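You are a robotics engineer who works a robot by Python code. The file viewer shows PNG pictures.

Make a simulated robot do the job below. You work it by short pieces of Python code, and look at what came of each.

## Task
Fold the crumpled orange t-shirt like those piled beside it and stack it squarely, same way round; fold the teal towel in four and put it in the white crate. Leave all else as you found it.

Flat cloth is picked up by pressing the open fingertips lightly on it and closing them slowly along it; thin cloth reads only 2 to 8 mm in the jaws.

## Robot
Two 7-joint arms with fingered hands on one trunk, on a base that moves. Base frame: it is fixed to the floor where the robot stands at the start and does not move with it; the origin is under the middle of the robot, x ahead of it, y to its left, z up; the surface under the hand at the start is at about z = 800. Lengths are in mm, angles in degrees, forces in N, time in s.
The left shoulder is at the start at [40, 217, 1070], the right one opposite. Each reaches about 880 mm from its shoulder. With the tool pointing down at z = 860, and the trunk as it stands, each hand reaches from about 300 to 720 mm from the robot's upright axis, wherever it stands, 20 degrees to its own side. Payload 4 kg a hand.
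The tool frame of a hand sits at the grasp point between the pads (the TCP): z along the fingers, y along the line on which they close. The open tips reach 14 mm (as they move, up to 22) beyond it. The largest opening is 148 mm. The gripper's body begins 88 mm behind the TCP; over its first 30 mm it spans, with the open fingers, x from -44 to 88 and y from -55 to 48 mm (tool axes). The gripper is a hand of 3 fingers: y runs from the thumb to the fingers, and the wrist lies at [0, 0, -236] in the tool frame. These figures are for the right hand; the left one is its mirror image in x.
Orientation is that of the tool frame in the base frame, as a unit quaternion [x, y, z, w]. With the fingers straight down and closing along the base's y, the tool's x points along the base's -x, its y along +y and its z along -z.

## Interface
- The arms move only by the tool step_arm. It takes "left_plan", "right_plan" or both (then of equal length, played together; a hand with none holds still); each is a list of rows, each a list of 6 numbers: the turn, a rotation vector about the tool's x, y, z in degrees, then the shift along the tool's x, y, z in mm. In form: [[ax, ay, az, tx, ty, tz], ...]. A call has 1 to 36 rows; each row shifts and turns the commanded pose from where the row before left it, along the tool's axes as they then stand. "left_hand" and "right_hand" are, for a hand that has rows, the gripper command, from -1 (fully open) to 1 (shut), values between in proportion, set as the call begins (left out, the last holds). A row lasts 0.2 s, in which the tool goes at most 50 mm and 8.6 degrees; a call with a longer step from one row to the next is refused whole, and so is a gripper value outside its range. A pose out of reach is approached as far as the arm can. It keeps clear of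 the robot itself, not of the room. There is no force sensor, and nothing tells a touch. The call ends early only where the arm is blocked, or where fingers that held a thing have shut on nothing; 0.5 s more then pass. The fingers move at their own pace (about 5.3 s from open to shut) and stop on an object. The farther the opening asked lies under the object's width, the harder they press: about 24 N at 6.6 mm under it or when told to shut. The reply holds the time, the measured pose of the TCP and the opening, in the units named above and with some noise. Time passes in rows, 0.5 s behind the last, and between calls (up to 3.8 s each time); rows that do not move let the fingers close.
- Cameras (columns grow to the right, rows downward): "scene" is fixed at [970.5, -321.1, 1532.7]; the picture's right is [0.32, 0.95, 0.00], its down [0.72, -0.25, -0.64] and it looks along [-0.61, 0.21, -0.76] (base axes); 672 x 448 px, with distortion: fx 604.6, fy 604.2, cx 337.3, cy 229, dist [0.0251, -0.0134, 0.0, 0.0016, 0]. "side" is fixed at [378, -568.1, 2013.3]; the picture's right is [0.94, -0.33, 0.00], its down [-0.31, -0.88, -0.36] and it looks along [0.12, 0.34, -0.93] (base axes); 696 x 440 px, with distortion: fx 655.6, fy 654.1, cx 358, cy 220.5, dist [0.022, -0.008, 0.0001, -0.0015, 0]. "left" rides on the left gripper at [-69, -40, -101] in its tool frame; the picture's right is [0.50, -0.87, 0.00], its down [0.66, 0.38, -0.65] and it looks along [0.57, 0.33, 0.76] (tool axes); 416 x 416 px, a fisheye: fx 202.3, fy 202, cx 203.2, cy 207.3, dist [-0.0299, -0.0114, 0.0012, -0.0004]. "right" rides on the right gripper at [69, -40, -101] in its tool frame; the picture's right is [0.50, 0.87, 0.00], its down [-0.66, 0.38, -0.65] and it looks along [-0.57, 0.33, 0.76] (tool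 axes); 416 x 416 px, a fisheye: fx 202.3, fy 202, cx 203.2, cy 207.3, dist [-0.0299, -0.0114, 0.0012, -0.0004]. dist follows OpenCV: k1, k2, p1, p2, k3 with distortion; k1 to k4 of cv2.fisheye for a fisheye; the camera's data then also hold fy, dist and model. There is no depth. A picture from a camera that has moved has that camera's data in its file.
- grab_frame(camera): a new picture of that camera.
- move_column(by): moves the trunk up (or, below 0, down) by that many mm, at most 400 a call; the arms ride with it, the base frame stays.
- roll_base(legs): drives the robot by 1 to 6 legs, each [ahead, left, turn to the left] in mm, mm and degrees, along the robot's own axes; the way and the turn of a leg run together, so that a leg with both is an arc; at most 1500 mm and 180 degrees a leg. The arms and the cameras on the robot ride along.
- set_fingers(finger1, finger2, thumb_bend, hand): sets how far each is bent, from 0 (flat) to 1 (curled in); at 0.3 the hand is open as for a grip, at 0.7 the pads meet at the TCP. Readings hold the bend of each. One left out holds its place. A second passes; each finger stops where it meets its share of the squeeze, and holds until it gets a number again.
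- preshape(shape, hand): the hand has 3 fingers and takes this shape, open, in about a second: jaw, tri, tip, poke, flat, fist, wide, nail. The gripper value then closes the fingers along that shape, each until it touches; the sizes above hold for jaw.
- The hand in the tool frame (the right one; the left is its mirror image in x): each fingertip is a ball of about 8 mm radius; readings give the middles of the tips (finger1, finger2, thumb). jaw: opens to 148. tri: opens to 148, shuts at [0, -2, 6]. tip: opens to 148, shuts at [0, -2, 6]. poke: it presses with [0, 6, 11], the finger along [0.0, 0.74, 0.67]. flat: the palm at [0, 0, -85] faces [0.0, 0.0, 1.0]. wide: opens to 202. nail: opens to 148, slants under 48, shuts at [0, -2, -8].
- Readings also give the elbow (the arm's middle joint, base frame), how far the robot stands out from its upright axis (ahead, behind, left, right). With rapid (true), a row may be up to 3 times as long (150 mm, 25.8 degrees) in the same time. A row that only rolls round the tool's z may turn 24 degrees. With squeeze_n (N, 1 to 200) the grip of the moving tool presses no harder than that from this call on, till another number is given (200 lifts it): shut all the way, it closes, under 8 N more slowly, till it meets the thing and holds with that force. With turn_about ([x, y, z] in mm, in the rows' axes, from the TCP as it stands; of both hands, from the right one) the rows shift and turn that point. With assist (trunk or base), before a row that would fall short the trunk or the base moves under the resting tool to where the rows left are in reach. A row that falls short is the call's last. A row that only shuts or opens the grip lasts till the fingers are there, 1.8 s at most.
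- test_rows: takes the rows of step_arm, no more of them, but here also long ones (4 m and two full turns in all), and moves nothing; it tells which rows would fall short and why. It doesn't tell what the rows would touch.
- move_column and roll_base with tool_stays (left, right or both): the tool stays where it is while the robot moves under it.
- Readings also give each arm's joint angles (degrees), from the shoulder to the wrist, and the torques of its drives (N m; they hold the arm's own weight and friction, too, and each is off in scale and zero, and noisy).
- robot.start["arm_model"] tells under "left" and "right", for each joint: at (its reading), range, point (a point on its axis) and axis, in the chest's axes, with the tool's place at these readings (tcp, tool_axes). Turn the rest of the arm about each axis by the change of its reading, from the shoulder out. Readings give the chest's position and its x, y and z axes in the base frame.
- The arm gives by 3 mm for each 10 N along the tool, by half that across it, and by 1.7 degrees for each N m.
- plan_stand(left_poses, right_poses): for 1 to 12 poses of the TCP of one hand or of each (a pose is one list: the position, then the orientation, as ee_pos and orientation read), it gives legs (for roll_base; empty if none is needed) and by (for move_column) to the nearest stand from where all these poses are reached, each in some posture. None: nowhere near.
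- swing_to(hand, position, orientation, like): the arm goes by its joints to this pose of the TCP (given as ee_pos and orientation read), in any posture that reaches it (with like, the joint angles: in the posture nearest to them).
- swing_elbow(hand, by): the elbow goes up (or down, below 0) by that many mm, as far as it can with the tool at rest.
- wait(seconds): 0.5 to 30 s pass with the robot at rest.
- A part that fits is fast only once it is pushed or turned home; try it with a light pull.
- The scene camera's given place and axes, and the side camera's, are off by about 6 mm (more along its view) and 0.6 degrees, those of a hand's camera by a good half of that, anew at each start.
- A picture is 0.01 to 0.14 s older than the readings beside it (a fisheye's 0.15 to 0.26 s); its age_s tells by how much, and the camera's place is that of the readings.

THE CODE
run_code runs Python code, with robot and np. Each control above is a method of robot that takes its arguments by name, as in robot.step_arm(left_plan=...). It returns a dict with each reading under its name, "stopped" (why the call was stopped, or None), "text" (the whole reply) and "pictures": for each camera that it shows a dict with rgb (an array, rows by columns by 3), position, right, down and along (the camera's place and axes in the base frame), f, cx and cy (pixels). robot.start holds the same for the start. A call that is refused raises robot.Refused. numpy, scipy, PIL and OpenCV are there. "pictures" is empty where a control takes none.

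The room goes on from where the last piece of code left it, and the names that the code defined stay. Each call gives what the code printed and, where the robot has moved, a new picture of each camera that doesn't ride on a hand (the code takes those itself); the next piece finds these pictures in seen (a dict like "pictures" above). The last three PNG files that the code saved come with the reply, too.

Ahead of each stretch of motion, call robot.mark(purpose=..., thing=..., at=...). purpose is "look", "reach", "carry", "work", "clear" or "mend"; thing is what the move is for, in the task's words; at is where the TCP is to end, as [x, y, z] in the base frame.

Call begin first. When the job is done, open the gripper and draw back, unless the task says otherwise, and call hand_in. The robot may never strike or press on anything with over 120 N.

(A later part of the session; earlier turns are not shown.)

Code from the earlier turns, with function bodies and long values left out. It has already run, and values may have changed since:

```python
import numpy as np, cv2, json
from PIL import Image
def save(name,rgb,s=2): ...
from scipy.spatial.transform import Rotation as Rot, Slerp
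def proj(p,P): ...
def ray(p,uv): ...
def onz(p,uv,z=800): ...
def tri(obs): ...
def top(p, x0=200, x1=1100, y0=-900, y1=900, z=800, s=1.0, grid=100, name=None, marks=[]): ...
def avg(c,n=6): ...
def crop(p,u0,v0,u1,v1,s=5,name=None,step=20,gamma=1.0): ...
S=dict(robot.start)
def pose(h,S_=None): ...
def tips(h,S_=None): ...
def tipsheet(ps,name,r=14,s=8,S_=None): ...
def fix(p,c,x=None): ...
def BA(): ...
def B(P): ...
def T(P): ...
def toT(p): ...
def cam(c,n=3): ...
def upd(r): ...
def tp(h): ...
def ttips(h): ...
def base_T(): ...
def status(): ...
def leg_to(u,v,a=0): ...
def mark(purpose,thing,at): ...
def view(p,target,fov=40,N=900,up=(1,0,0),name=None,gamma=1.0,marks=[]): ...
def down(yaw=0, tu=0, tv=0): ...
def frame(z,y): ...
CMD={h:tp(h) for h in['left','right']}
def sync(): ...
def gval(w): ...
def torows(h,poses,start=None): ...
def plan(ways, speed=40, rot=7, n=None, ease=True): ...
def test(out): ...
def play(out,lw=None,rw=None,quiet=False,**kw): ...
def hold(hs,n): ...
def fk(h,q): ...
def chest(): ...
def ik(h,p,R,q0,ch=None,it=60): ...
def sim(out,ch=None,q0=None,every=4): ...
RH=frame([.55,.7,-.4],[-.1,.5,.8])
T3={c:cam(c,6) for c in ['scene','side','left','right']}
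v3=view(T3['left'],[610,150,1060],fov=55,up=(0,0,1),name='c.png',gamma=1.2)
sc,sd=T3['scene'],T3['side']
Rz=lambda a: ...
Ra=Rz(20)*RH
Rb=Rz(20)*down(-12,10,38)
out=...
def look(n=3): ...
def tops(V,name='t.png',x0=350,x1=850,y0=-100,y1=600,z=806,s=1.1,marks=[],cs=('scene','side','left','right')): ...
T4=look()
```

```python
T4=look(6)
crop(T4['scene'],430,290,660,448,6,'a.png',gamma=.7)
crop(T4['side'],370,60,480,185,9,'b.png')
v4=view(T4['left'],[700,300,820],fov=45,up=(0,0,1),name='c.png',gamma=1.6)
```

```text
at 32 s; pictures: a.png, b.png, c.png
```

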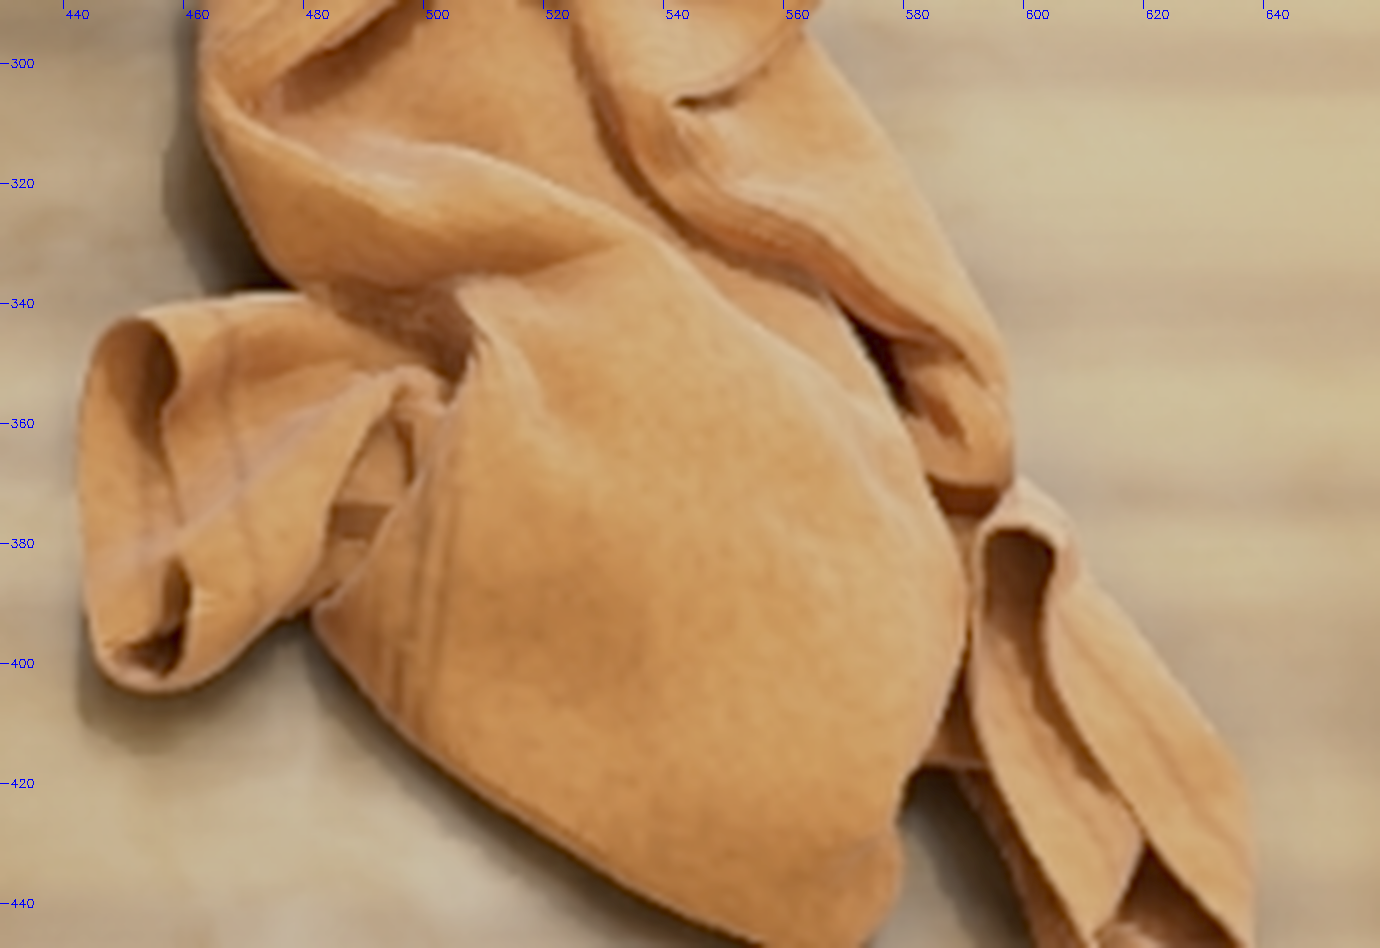

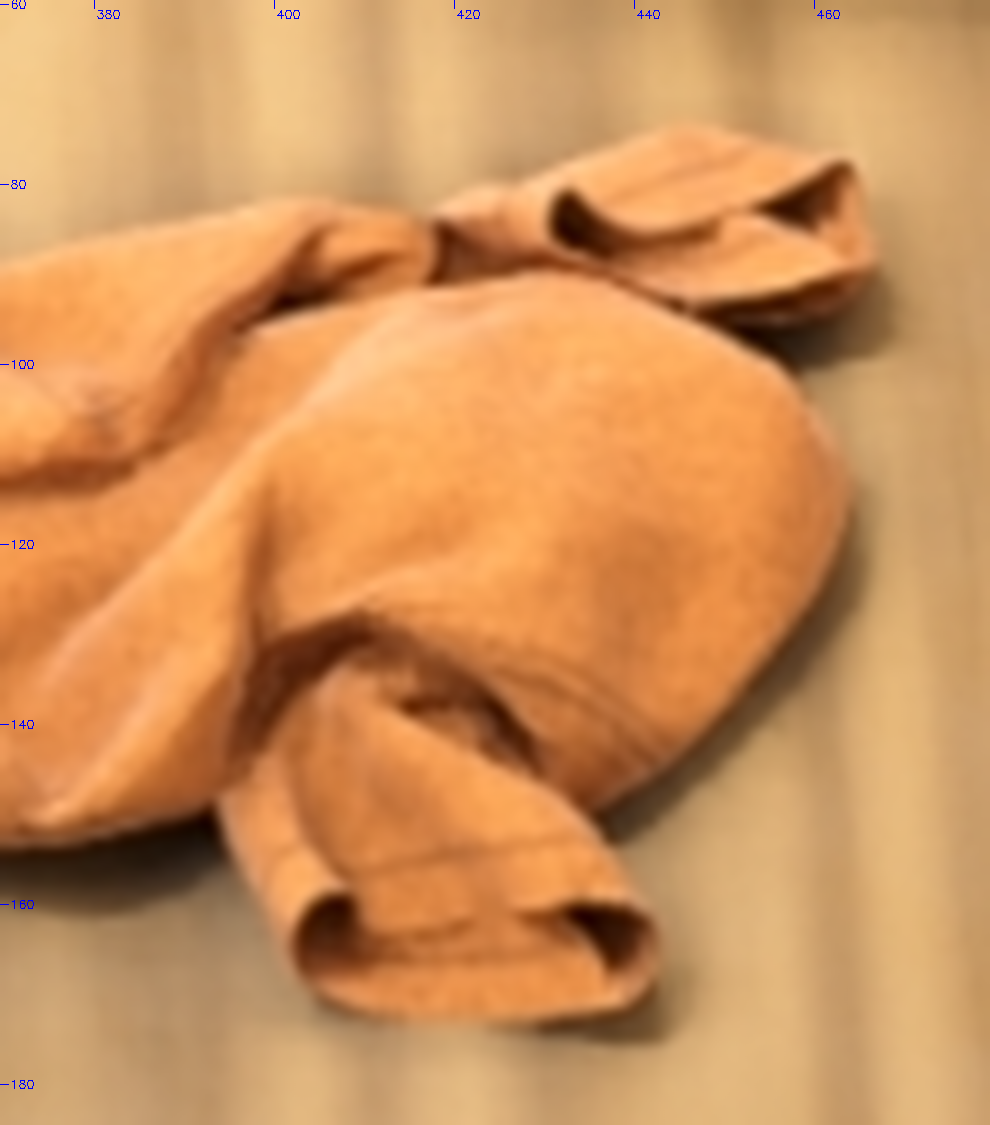

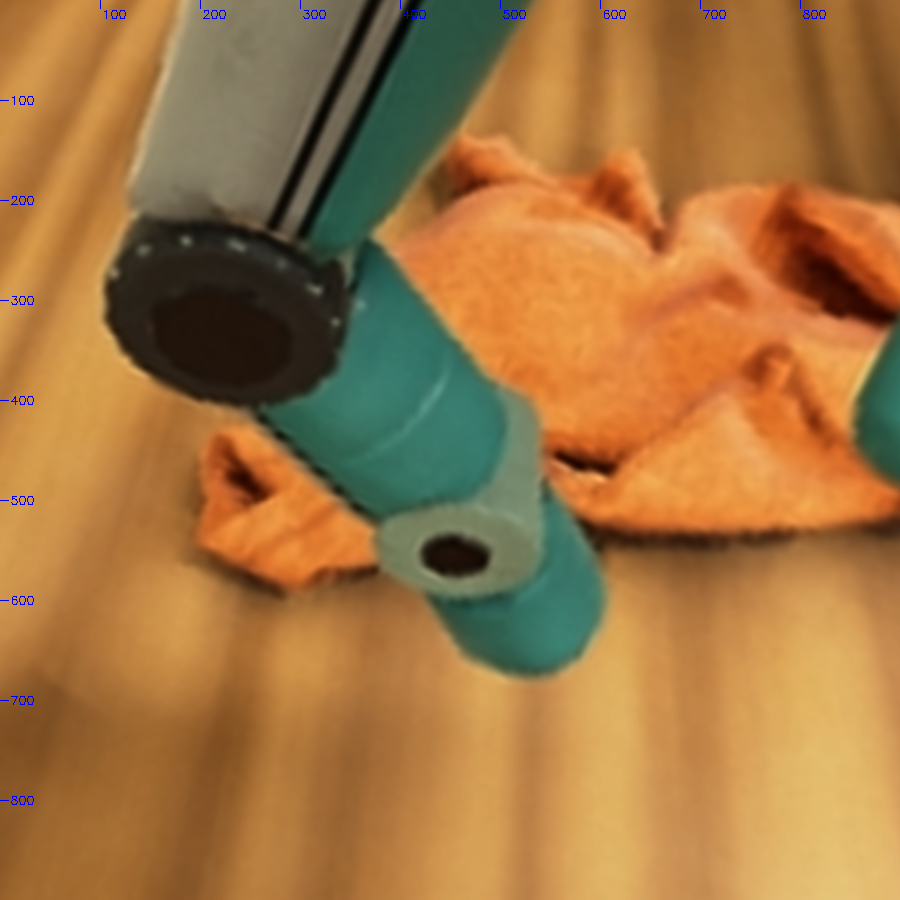

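```python
sc,sd=T4['scene'],T4['side']
for n,o in dict(Rfar=[(sc,(455,403)),(sd,(442,164))],Rnear=[(sc,(450,342)),(sd,(402,164))],Rsh=[(sc,(497,409)),(sd,(442.5,143.5))],
  Lnear=[(sc,(598,378)),(sd,(431,82))],Lmid=[(sc,(620,430)),(sd,(453,83))],Lfar=[(sd,(464,77)),(v4,(222,432))]).items():
    X,e=tri(o); print(n,X.round(),np.round(e,1))
sync()
GR=np.array([684,150,817.]); GL=np.array([752,335,818.])
RGR=down(90); RGL=down(80,9,-4)
p0,Rr0=CMD['right']
out=plan({'right':[(p0+[0,-4,4],Rr0),(p0+[25,-45,55],down(20,8,28)),(GR+[-30,-20,110],down(75,0,5)),(GR+[0,0,65],RGR)],
          'left':[(CMD['left'][0]+[5,-5,-4],None),(CMD['left'][0]+[30,-35,-30],None),(GL+[-22,25,95],RGL),(GL+[-8,4,65],RGL)]},speed=35)
sim(out)
o2={h:out[h]+[(G,R)] for h,G,R in(('right',GR,RGR),('left',GL,RGL))}
test(o2);
```

```text
Rfar [712. 132. 822.] [1.5 1.5]
Rnear [631. 136. 827.] [0.7 0.7]
Rsh [718. 184. 814.] [0.4 0.4]
Lnear [700. 302. 856.] [1.6 1.6]
Lmid [751. 322. 821.] [0.1 0.1]
Lfar [769. 319. 847.] [0.9 0.9]
right 3 [453. 192. 961.] [  80   36  -55  134 -121  109  132] e 0 elb [ 435. -166. 1035.] wr [ 423.   80. 1167.]
right 7 [533. 155. 955.] [  89   37  -68  111 -116  111   86] e 0 elb [ 436. -167. 1078.] wr [ 526.   78. 1177.]
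right 11 [634. 131. 935.] [  98   28  -85   83 -117  114   41] e 0 elb [ 460. -114. 1119.] wr [ 635.   98. 1168.]
right 15 [684. 150. 882.] [  97   16  -94   66 -119  110   14] e 0 elb [ 482.  -44. 1112.] wr [ 684.  150. 1118.]
left 3 [678. 425. 972.] [ 112   23 -106   66 -106  112    3] e 0 elb [ 445.  579. 1189.] wr [ 677.  425. 1208.]
left 7 [702. 396. 948.] [ 108   20 -104   64 -107  105    4] e 0 elb [ 457.  563. 1170.] wr [ 685.  402. 1183.]
left 11 [724. 369. 922.] [ 104   18 -101   63 -108   98    4] e 0 elb [ 466.  549. 1148.] wr [ 691.  383. 1155.]
left 15 [744. 339. 883.] [  99   13 -101   56 -109   94    3] e 0 elb [ 478.  516. 1120.] wr [ 707.  355. 1115.]
17 rows: every row is in reach
left fingertips at the last pose, as now bent (base frame): [[817.0, 130.0, 809.0], [791.0, 81.0, 811.0], [847.0, 84.0, 818.0]]
right fingertips at the last pose, as now bent (base frame): [[690.0, -65.0, 809.0], [697.0, -52.0, 810.0], [704.0, -60.0, 811.0]]
at 32 s; pictures: scene, side
```

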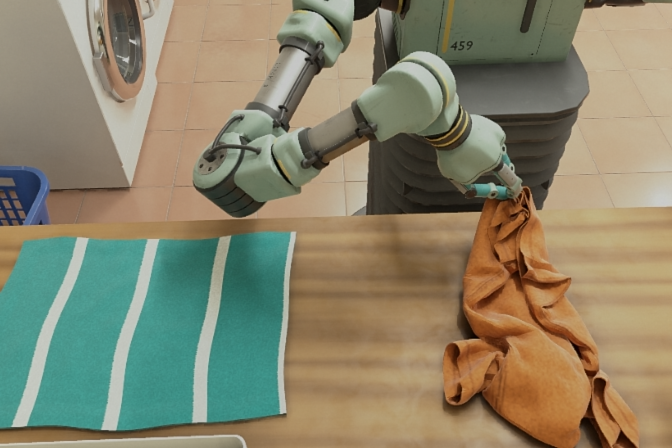

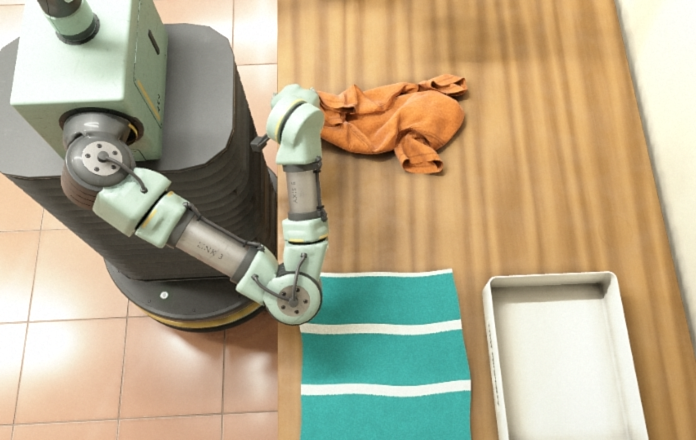

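```python
GR=np.array([694,138,818.]); GL=np.array([753,331,821.])
p0,Rr0=CMD['right']; l0=CMD['left'][0]
mark('reach','orange t-shirt',GR)
out=plan({'right':[(p0+[15,-45,45],down(15,8,30)),(GR+[-40,-15,115],down(75,0,5)),(GR+[0,0,65],RGR)],
          'left':[(l0+[25,-30,-25],down(88,2,-1)),(GL+[-25,28,98],RGL),(GL+[-8,4,65],RGL)]},speed=35)
out={'right':[(p0+[0,0,-4*k],Rr0) for k in(1,2,2)]+out['right'],'left':[CMD['left']]*3+out['left']}
play(out,rw=44,lw=50)
T5=look()
a=view(T5['left'],GL,fov=70,N=750,gamma=1.5,marks=[GL]); b=view(T5['right'],GR,fov=70,N=750,marks=[GR])
Image.fromarray(np.hstack([a['im'],b['im']])).save('a.png')
```

```text
t 37.3 stopped None base [ 75.9 242.6   0.6] chest z 1069.2
left [745.  335.1 886.1] z [ 0.16 -0.07 -0.99] y [-0.97  0.17 -0.17] w 49.9 q [100, 13, -101, 58, -109, 94, 5] elb [ 477.  517. 1126.]
right [694.6 138.  883.5] z [ 0. -0. -1.] y [-1.  0. -0.] w 43.0 q [98, 17, -95, 65, -118, 110, 13] elb [ 481.  -50. 1116.]
right err [ 0.6 -0.   0.5] 0.4
left err [0.  0.1 0.1] 0.0
at 37 s; pictures: scene, side, a.png
```

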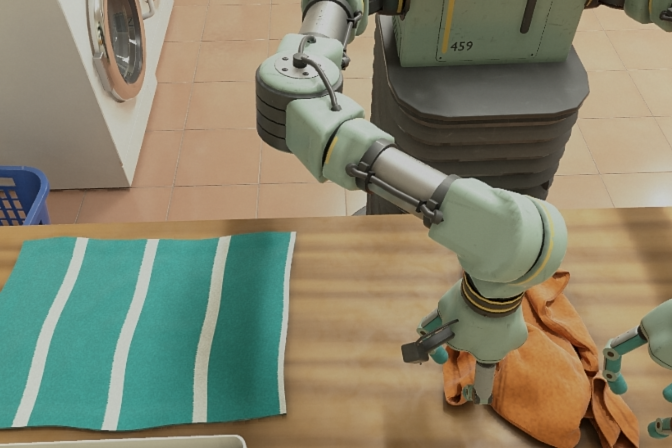

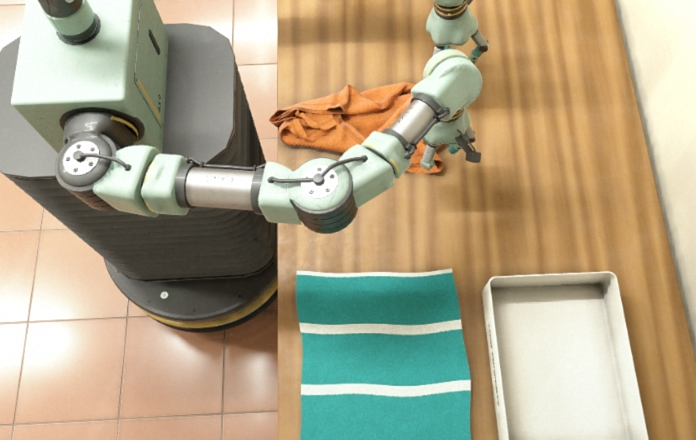

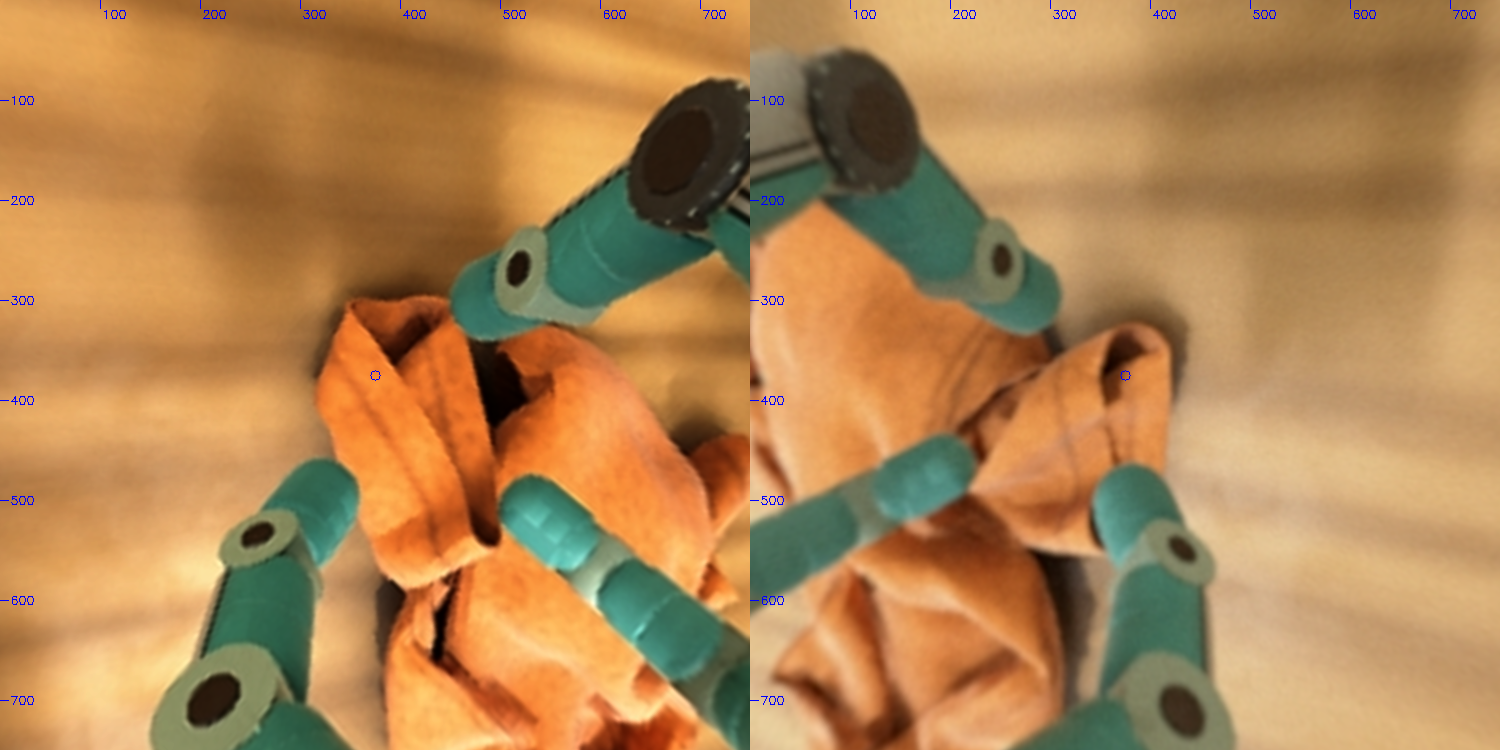

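```python
GL=np.array([753,328,821.]); GR=np.array([694,140,818.])
mark('reach','orange t-shirt',GR)
play(plan({'right':[(GR,RGR)],'left':[(GL,RGL)]},speed=20))
print(ttips('left').round(1),ttips('right').round(1))
play(hold(['left','right'],2),lw=0,rw=0)
def grip():
    for h in['left','right']: print(h,S[h+'_fingertips'],S[h+'_bend'],S[h+'_gripper_width'])
grip()
def handviews(name='a.png',fov=70,off=6):
    ims=[]
    for h in['left','right']:
        p,R=tp(h); ims.append(view(cam(h),p+R.apply([0,0,off]),fov=fov,N=750,up=-R.apply([0,0,1]),gamma=1.3)['im'])
    Image.fromarray(np.hstack(ims)).save(name)
handviews()
```

```text
t 38.9 stopped None base [ 75.9 242.6   0.6] chest z 1069.2
left [752.7 328.4 822. ] z [ 0.16 -0.07 -0.99] y [-0.97  0.17 -0.17] w 49.9 q [93, 11, -101, 54, -110, 88, 6] elb [ 483.  505. 1085.]
right [695.  140.3 819. ] z [ 0. -0. -1.] y [-1. -0. -0.] w 43.0 q [91, 17, -95, 65, -120, 104, 16] elb [ 484.  -49. 1075.]
right err [1.  0.3 1. ] 0.2
left err [-0.3  0.4  1. ] 0.0
[[743.7 358.6 813. ]
 [733.4 303.1 814.7]
 [785.3 322.  821.1]] [[679.6 113.8 812.5]
 [680.4 166.  813.3]
 [724.8 139.9 812.9]]
t 41.6 stopped None base [ 75.9 242.6   0.6] chest z 1069.2
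left [753.  328.6 821.7] z [ 0.16 -0.07 -0.99] y [-0.97  0.17 -0.17] w 0.0 q [93, 11, -101, 54, -110, 88, 6] elb [ 483.  505. 1085.]
right [694.8 140.1 819.3] z [ 0. -0. -1.] y [-1. -0. -0.] w 0.0 q [91, 17, -95, 66, -120, 104, 16] elb [ 484.  -49. 1075.]
left err [-0.   0.6  0.7] 0.0
right err [0.8 0.1 1.3] 0.2
left [[-8.7, 6.0, 7.5], [7.8, 5.8, 7.6], [0.1, -5.6, 6.8]] [0.68, 0.68, 0.7] 0.0
right [[8.9, 6.9, 8.1], [-7.9, 7.7, 6.7], [0.9, -4.8, 8.6]] [0.68, 0.68, 0.7] 0.0
at 42 s; pictures: scene, side, a.png
```

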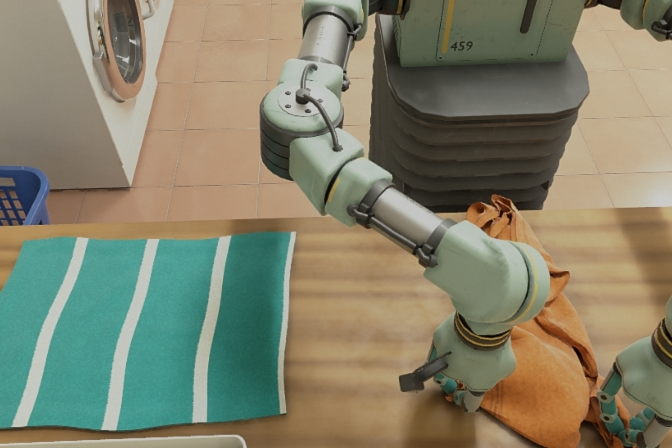

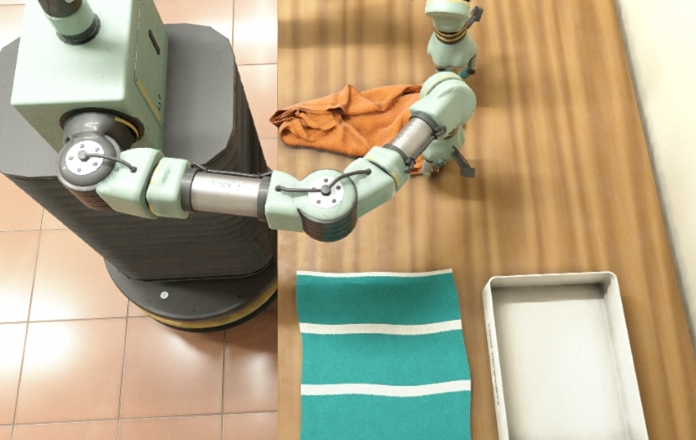

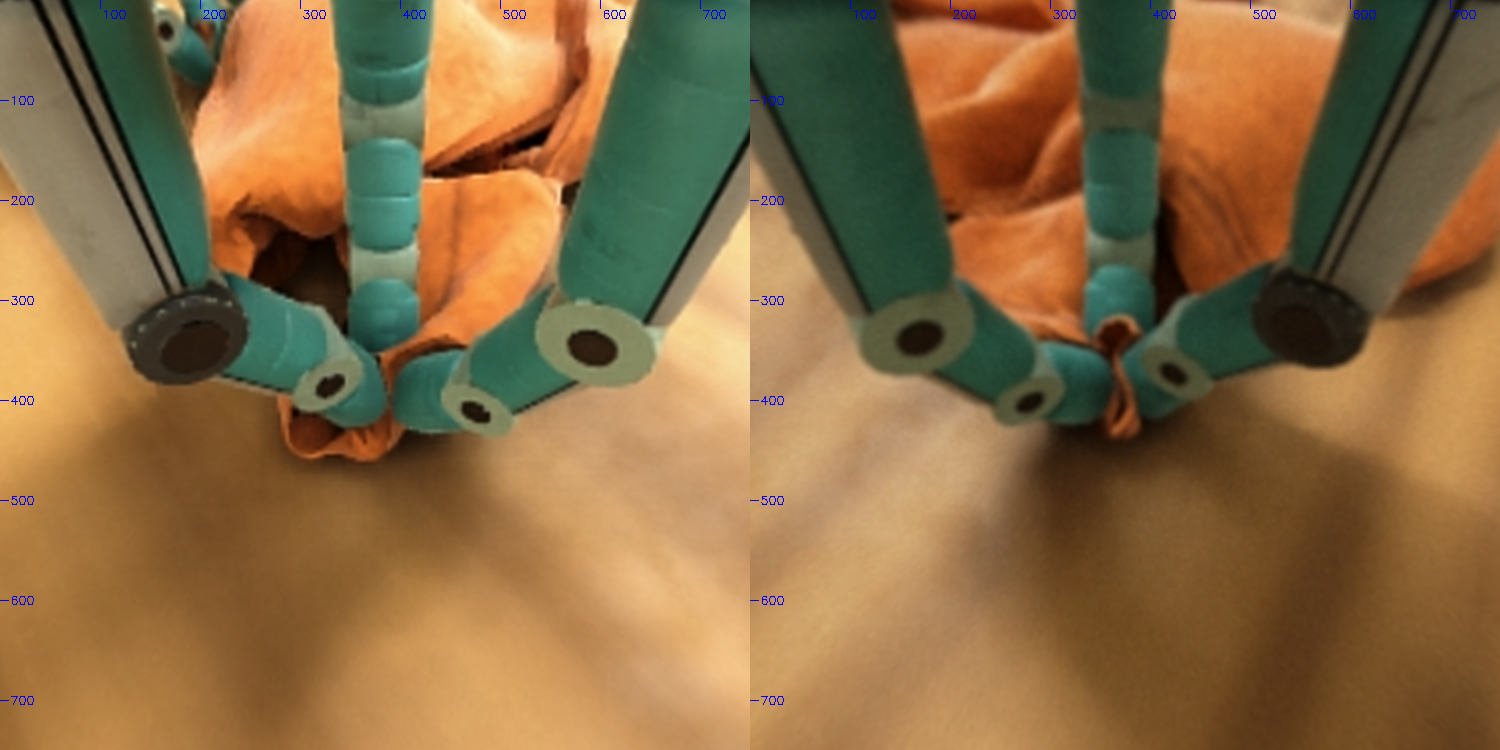

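```python
mark('work','orange t-shirt',[560,25,1320])
out=plan({'right':[([680,110,900],down(90,4,0)),([610,50,1100],down(90,25,8)),([560,25,1320],down(90,50,12))],
          'left':[([715,360,900],down(85,9,-3)),([620,420,1100],down(90,25,-8)),([560,445,1320],down(90,50,-12))]},speed=32)
sim(out,every=6); r=test(out)
if 'every row is in reach' in r['text']:
    play(out); grip()
    T6=look()
    save('l.png',T6['left']['rgb'],2); save('r.png',T6['right']['rgb'],2)
```

```text
right 5 [660.  87. 965.] [ 105   32  -90   88 -120  109   22] e 0 elb [ 443. -139. 1153.] wr [ 615.   77. 1196.]
right 11 [ 602.   45. 1128.] [ 120   45  -82  104 -120  113   25] e 0 elb [ 368. -209. 1213.] wr [ 491.   12. 1333.]
right 17 [ 563.   26. 1305.] [ 137   46  -77   99 -122  116   20] e 0 elb [ 310. -215. 1276.] wr [ 388.  -17. 1457.]
right 18 [ 560.   25. 1320.] [ 138   46  -76   98 -122  116   19] e 0 elb [ 306. -213. 1281.] wr [ 381.  -18. 1467.]
left 5 [682. 383. 965.] [ 109   28  -99   84 -111   96   22] e 0 elb [ 438.  610. 1173.] wr [ 625.  402. 1192.]
left 11 [ 611.  425. 1128.] [ 126   41  -92  101 -111  102   29] e 0 elb [ 356.  681. 1242.] wr [ 499.  458. 1333.]
left 17 [ 563.  444. 1305.] [ 143   44  -86   98 -113  106   26] e 0 elb [ 288.  693. 1297.] wr [ 388.  487. 1457.]
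left 18 [ 560.  445. 1320.] [ 144   44  -86   97 -113  106   25] e 0 elb [ 283.  691. 1302.] wr [ 381.  488. 1467.]
19 rows: every row is in reach
left fingertips at the last pose, as now bent (base frame): [[671.0, 267.0, 1310.0], [665.0, 253.0, 1313.0], [675.0, 259.0, 1321.0]]
right fingertips at the last pose, as now bent (base frame): [[543.0, -148.0, 1308.0], [545.0, -131.0, 1312.0], [552.0, -142.0, 1319.0]]
t 46.0 stopped None base [ 75.9 242.6   0.6] chest z 1069.5
left [ 559.7  446.7 1320.3] z [ 0.76 -0.18 -0.62] y [-0.64 -0.09 -0.76] w 0.0 q [144, 44, -85, 97, -114, 107, 24] elb [ 281.  692. 1301.]
right [ 560.2   24.8 1320.3] z [ 0.76  0.18 -0.62] y [-0.64  0.09 -0.76] w 0.0 q [138, 46, -75, 98, -123, 117, 19] elb [ 306. -213. 1282.]
right err [ 0.2 -0.2  0.3] 0.1
left err [-0.3  1.7  0.3] 0.1
left [[-8.7, 6.0, 7.5], [6.9, 4.8, 8.6], [0.1, -5.6, 6.8]] [0.68, 0.69, 0.7] 0.0
right [[9.0, 6.9, 6.9], [-7.4, 7.0, 7.2], [0.9, -4.8, 8.6]] [0.68, 0.69, 0.7] 0.0
at 47 s; pictures: scene, side, l.png, r.png
```

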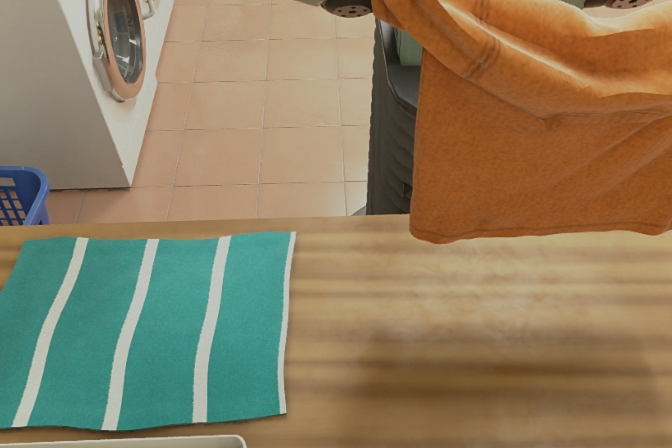

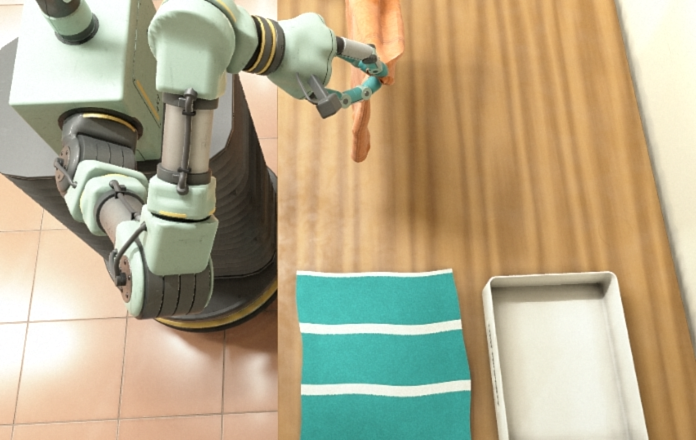

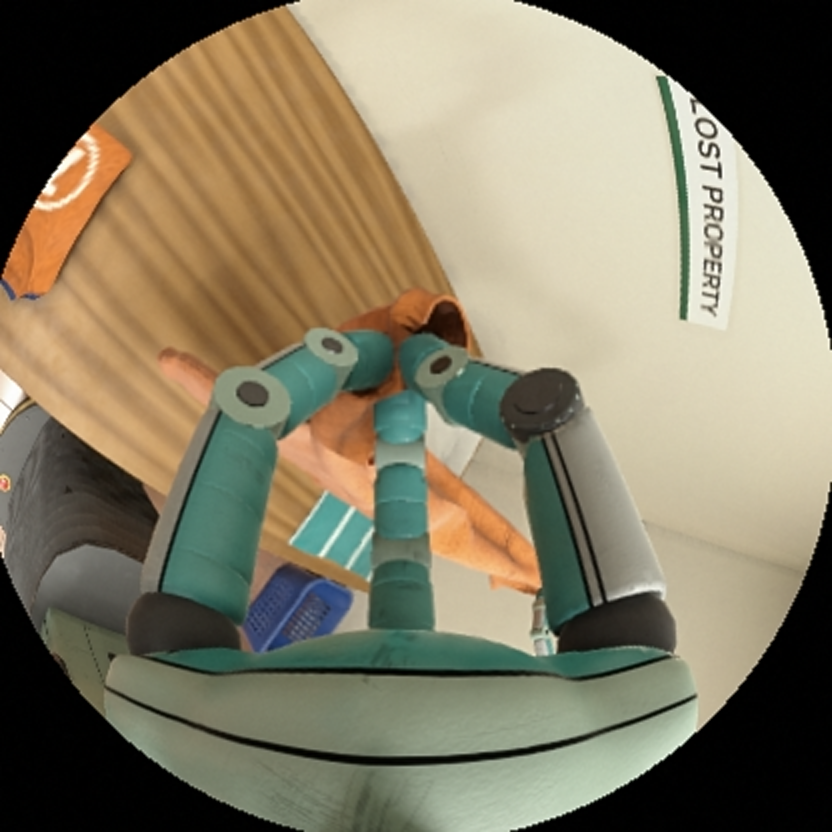

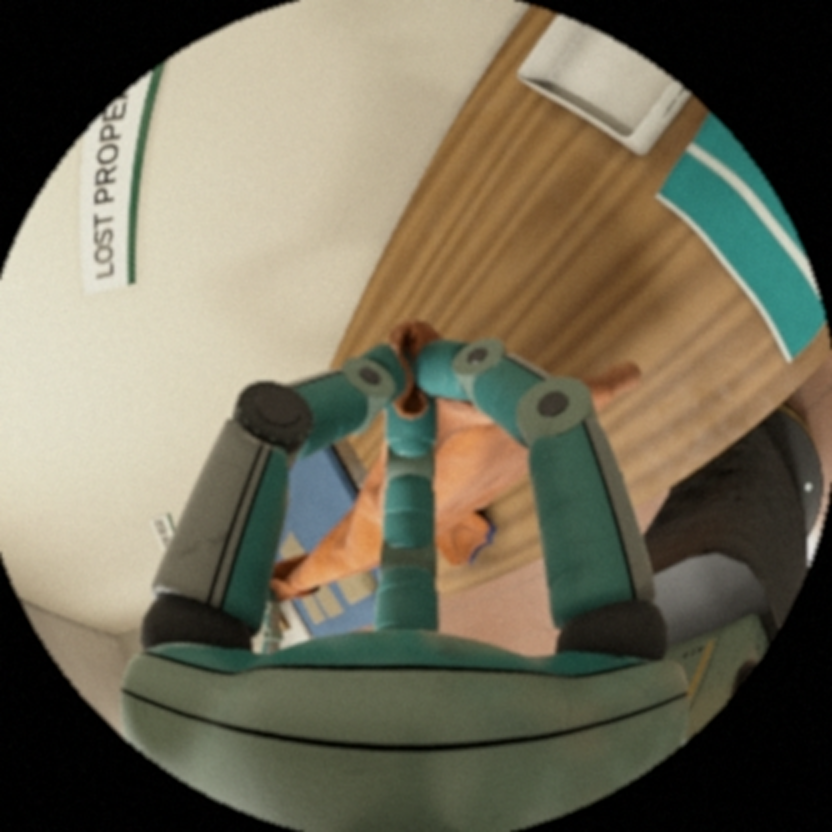

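```python
def front(p,u,y0=-50,y1=550,z0=800,z1=1400,s=1.5,gamma=1.):
    W=int((y1-y0)*s);H=int((z1-z0)*s)
    Y,Z=np.meshgrid(y1-(np.arange(W)+.5)/s,z1-(np.arange(H)+.5)/s)
    uv=proj(p,np.stack([np.full_like(Y,u),Y,Z],-1)).astype(np.float32)
    im=cv2.remap(p['rgb'],uv[...,0],uv[...,1],cv2.INTER_CUBIC); im=(255*(im/255.)**gamma).astype(np.uint8)
    for z in range(z0,z1,50): cv2.putText(im,'-'+str(z),(0,int((z1-z)*s)+4),0,.45,(0,0,255),1)
    for y in range(y0,y1,50): cv2.putText(im,'|'+str(y),(int((y1-y)*s)-2,12),0,.45,(0,0,255),1)
    return im
T6=look(4)
Image.fromarray(front(T6['scene'],560,gamma=.7)).save('a.png')
crop(T6['scene'],360,0,672,260,4,'b.png',gamma=.7)
a=view(T6['left'],[560,235,1200],fov=100,N=750,up=(0,0,1),gamma=1.3); b=view(T6['right'],[560,235,1200],fov=100,N=750,up=(0,0,1))
Image.fromarray(np.hstack([a['im'],b['im']])).save('c.png')
print(tri([(T6['scene'],(412,232)),(T6['side'],(360,160))]))
```

```text
(array([545.37608416,  85.10599931, 954.34029433]), [0.4289575393259609, 0.4289575393259795])
at 48 s; pictures: a.png, b.png, c.png
```

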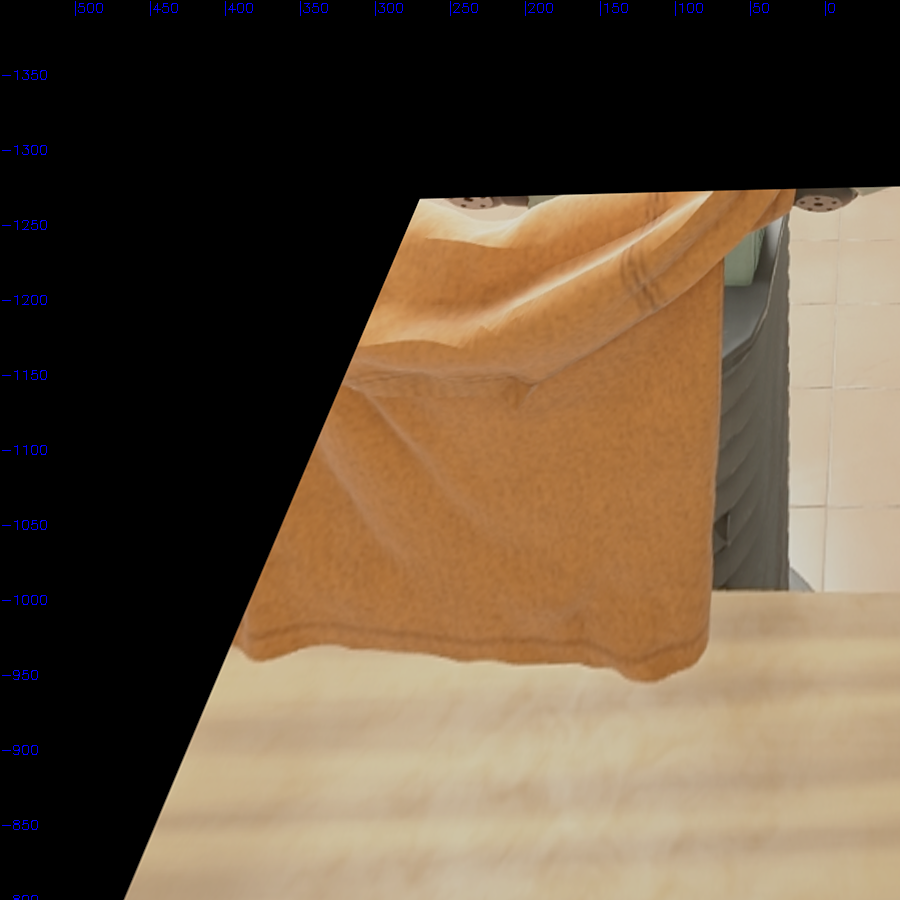

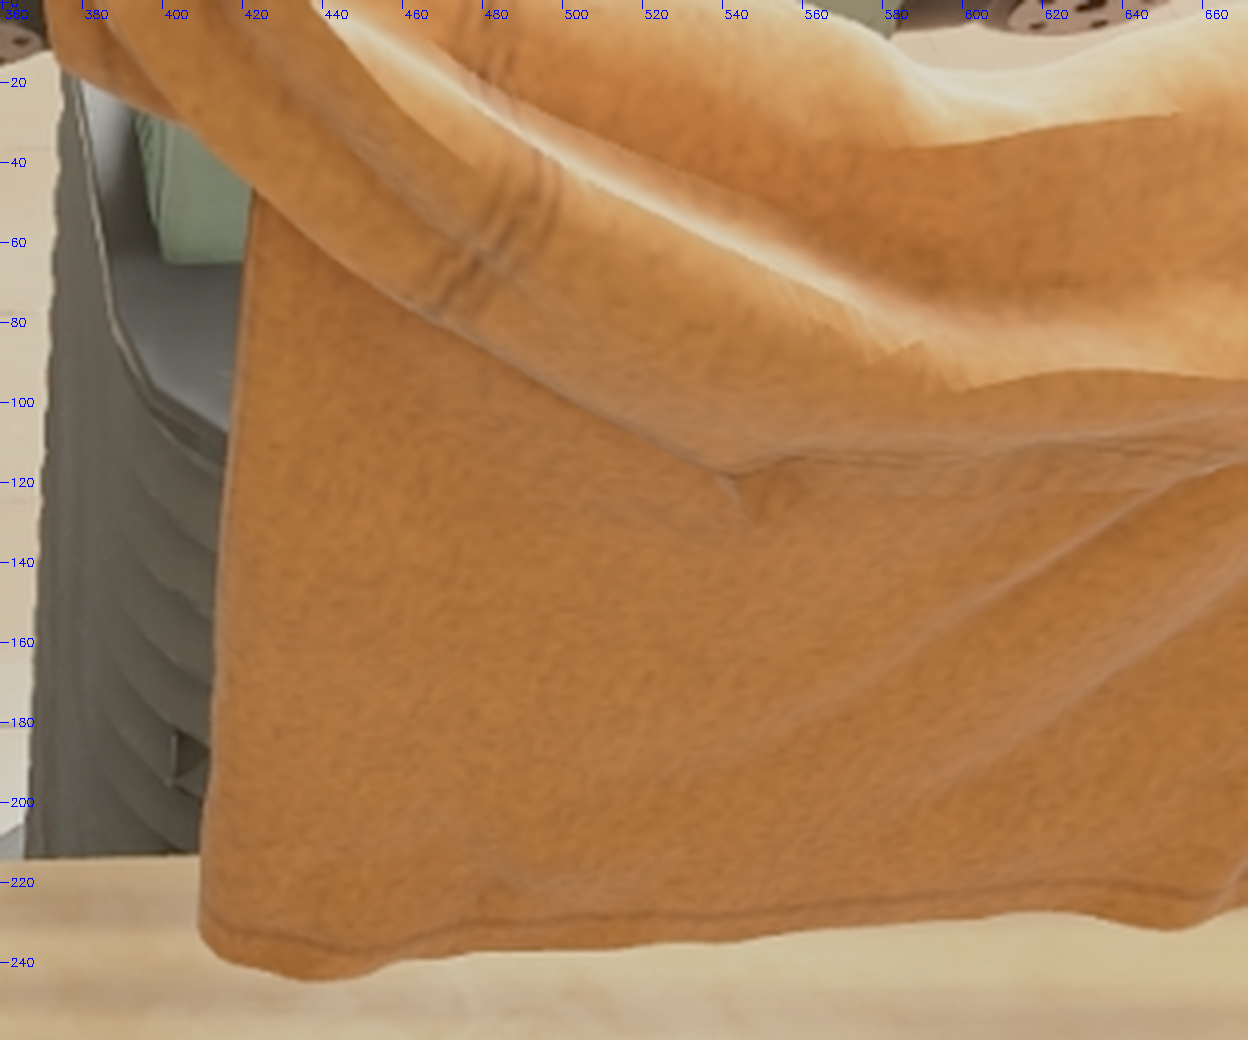

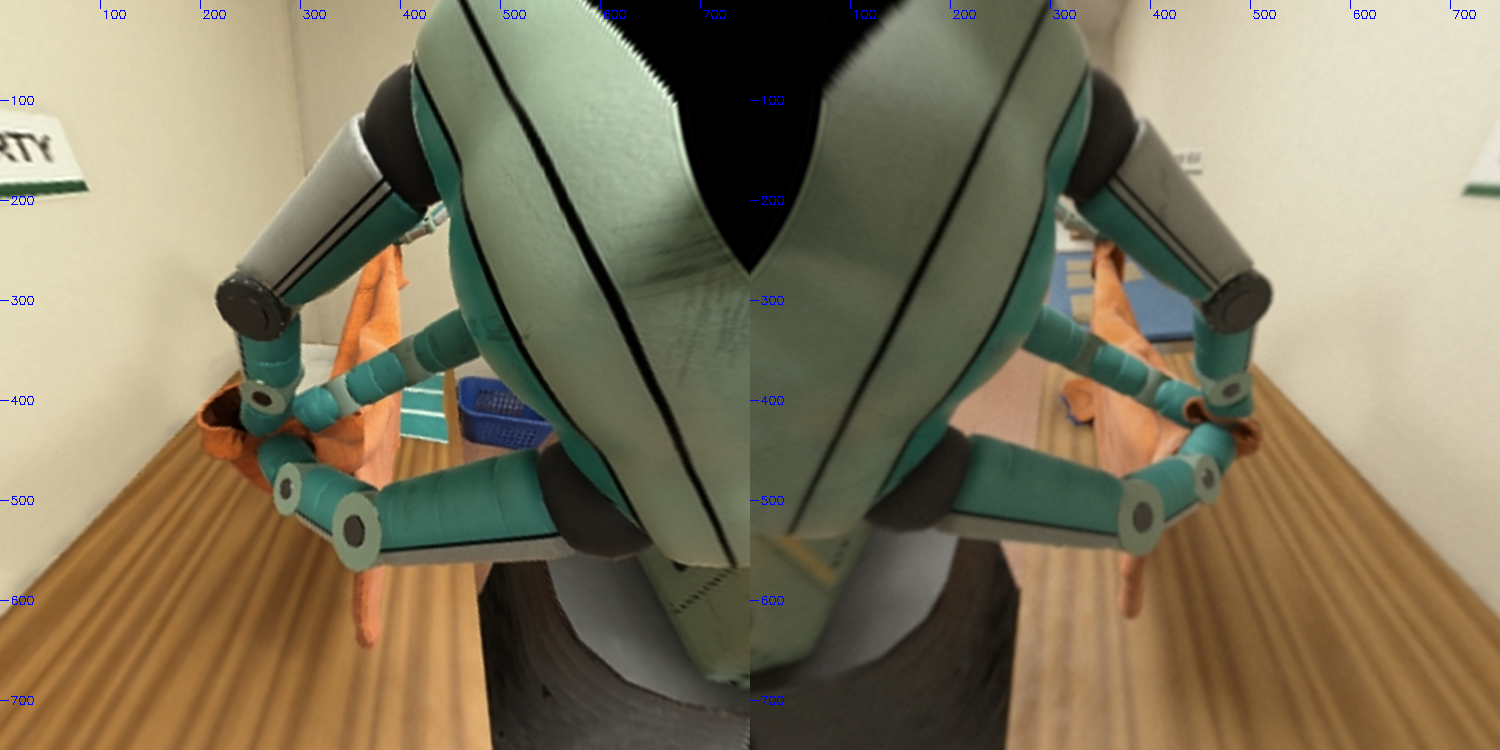

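```python
sync()
mark('work','orange t-shirt',[600,5,825])
def both(ws,c=238):
    return {'right':[([u,c-h,z],down(90,tu,tv)) for u,h,z,tu,tv in ws],'left':[([u,c+h,z],down(90,tu,-tv)) for u,h,z,tu,tv in ws]}
out=plan(both([(480,225,1240,28,8),(455,230,1150,12,5),(560,232,1070,10,3),(700,233,1000,12,0)]),speed=28)
sim(out,every=6); r=test(out)
if 'every row is in reach' in r['text']:
    play(out); grip()
    T7=look()
    a=view(T7['left'],[640,235,880],fov=90,N=750,up=(0,0,1),gamma=1.3); b=view(T7['right'],[640,235,880],fov=90,N=750,up=(0,0,1))
    Image.fromarray(np.hstack([a['im'],b['im']])).save('c.png')
```

```text
right 5 [ 466.   11. 1204.] [ 138   50  -81  107 -111  134   17] e 0 elb [ 296. -233. 1265.] wr [ 379.  -17. 1422.]
right 11 [ 539.    6. 1082.] [ 122   48  -88  105 -114  126   16] e 0 elb [ 352. -224. 1211.] wr [ 496.   -8. 1313.]
right 17 [ 687.    5. 1005.] [ 110   36  -94   78 -121  113    5] e 0 elb [ 421. -161. 1175.] wr [ 639.    4. 1236.]
right 18 [ 700.    5. 1000.] [ 109   34  -94   74 -121  112    4] e 0 elb [ 427. -152. 1172.] wr [ 651.    5. 1231.]
left 5 [ 466.  466. 1204.] [ 144   48  -91  106 -102  124   20] e 0 elb [ 273.  712. 1285.] wr [ 380.  493. 1422.]
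left 11 [ 539.  470. 1082.] [ 128   45  -98  104 -105  116   20] e 0 elb [ 337.  700. 1238.] wr [ 496.  483. 1313.]
left 17 [ 687.  471. 1005.] [ 115   32 -103   76 -111  105    9] e 0 elb [ 414.  634. 1199.] wr [ 639.  472. 1236.]
left 18 [ 700.  471. 1000.] [ 114   31 -103   73 -111  104    7] e 0 elb [ 420.  625. 1195.] wr [ 651.  471. 1231.]
19 rows: every row is in reach
left fingertips at the last pose, as now bent (base frame): [[806.0, 252.0, 991.0], [803.0, 238.0, 992.0], [815.0, 241.0, 995.0]]
right fingertips at the last pose, as now bent (base frame): [[663.0, -207.0, 992.0], [668.0, -192.0, 992.0], [677.0, -202.0, 993.0]]
t 52.5 stopped None base [ 75.9 242.6   0.6] chest z 1069.2
left [ 699.9  470.8 1000.2] z [ 0.21 -0.   -0.98] y [-0.98 -0.   -0.21] w 0.0 q [114, 32, -103, 74, -111, 104, 8] elb [ 417.  630. 1198.]
right [ 699.5    5.3 1000.6] z [ 0.21 -0.   -0.98] y [-0.98  0.   -0.21] w 0.0 q [110, 35, -94, 76, -121, 112, 5] elb [ 425. -157. 1176.]
right err [-0.5  0.3  0.6] 0.1
left err [-0.1 -0.2  0.2] 0.1
left [[-8.5, 8.4, 8.7], [7.1, 2.6, 6.8], [0.1, -4.0, 6.6]] [0.68, 0.7, 0.7] 0.0
right [[9.0, 6.9, 6.9], [-7.4, 7.0, 7.2], [0.9, -4.8, 8.6]] [0.68, 0.69, 0.7] 0.0
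at 53 s; pictures: scene, side, c.png
```

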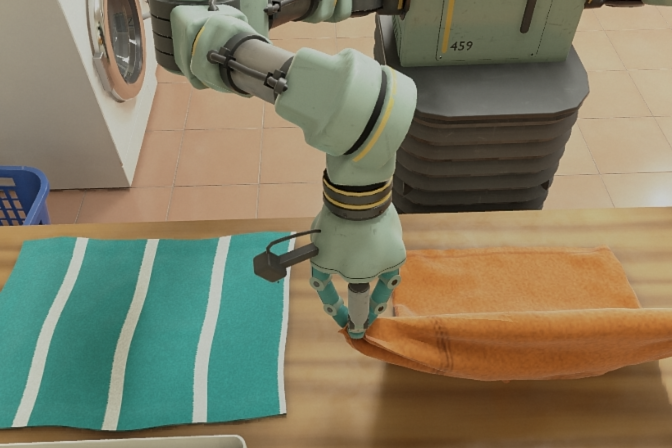

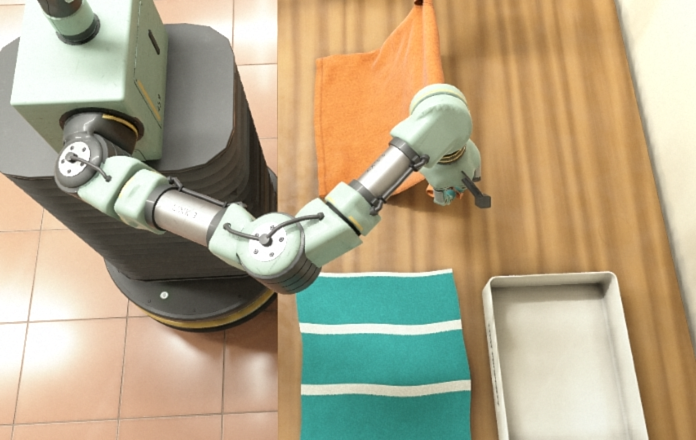

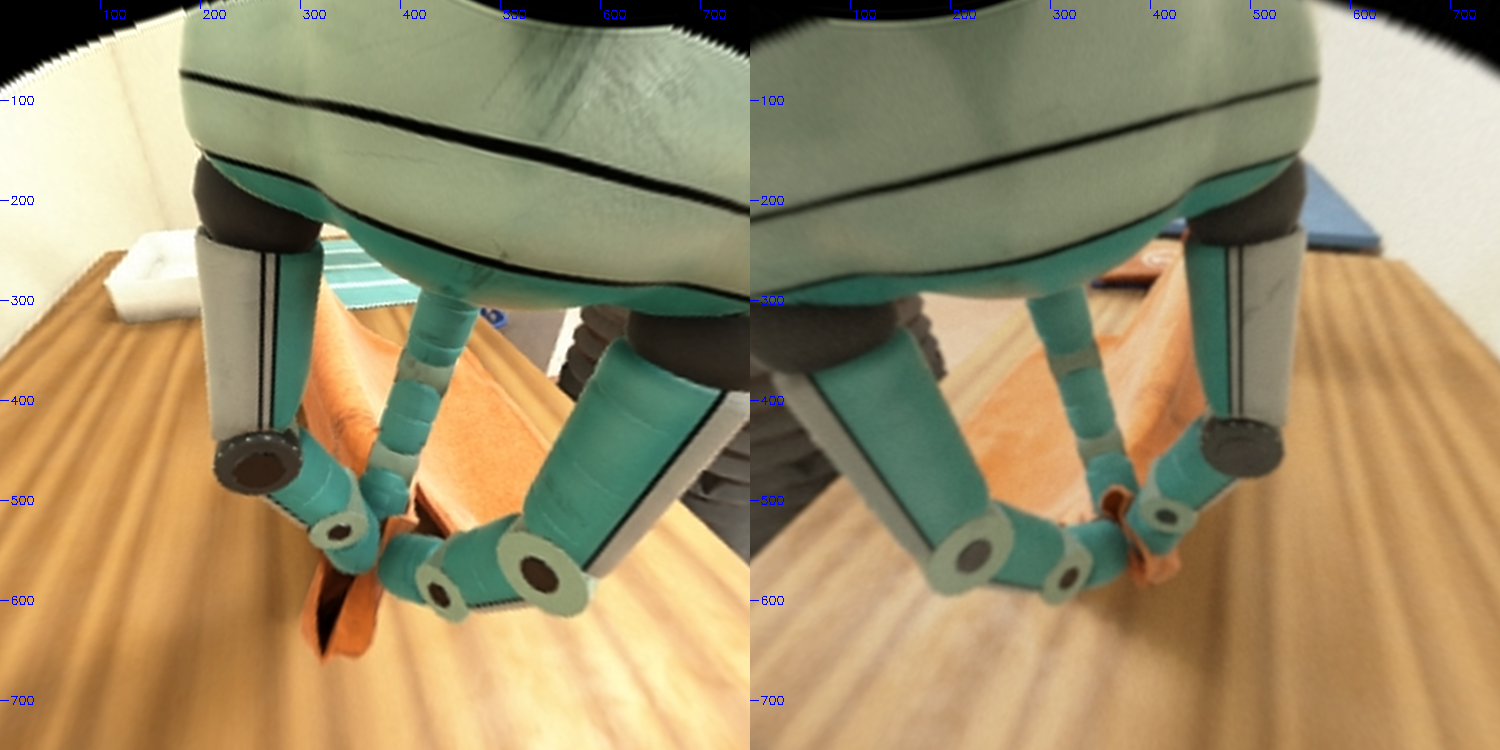

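```python
Image.fromarray(front(T7['scene'],700,z0=750,z1=1100,s=2,gamma=.7)).save('a.png')
crop(T7['side'],300,0,500,230,4,'b.png')
tops(T7,cs=('scene','side'))
```

```text
at 53 s; pictures: a.png, b.png, t.png
```

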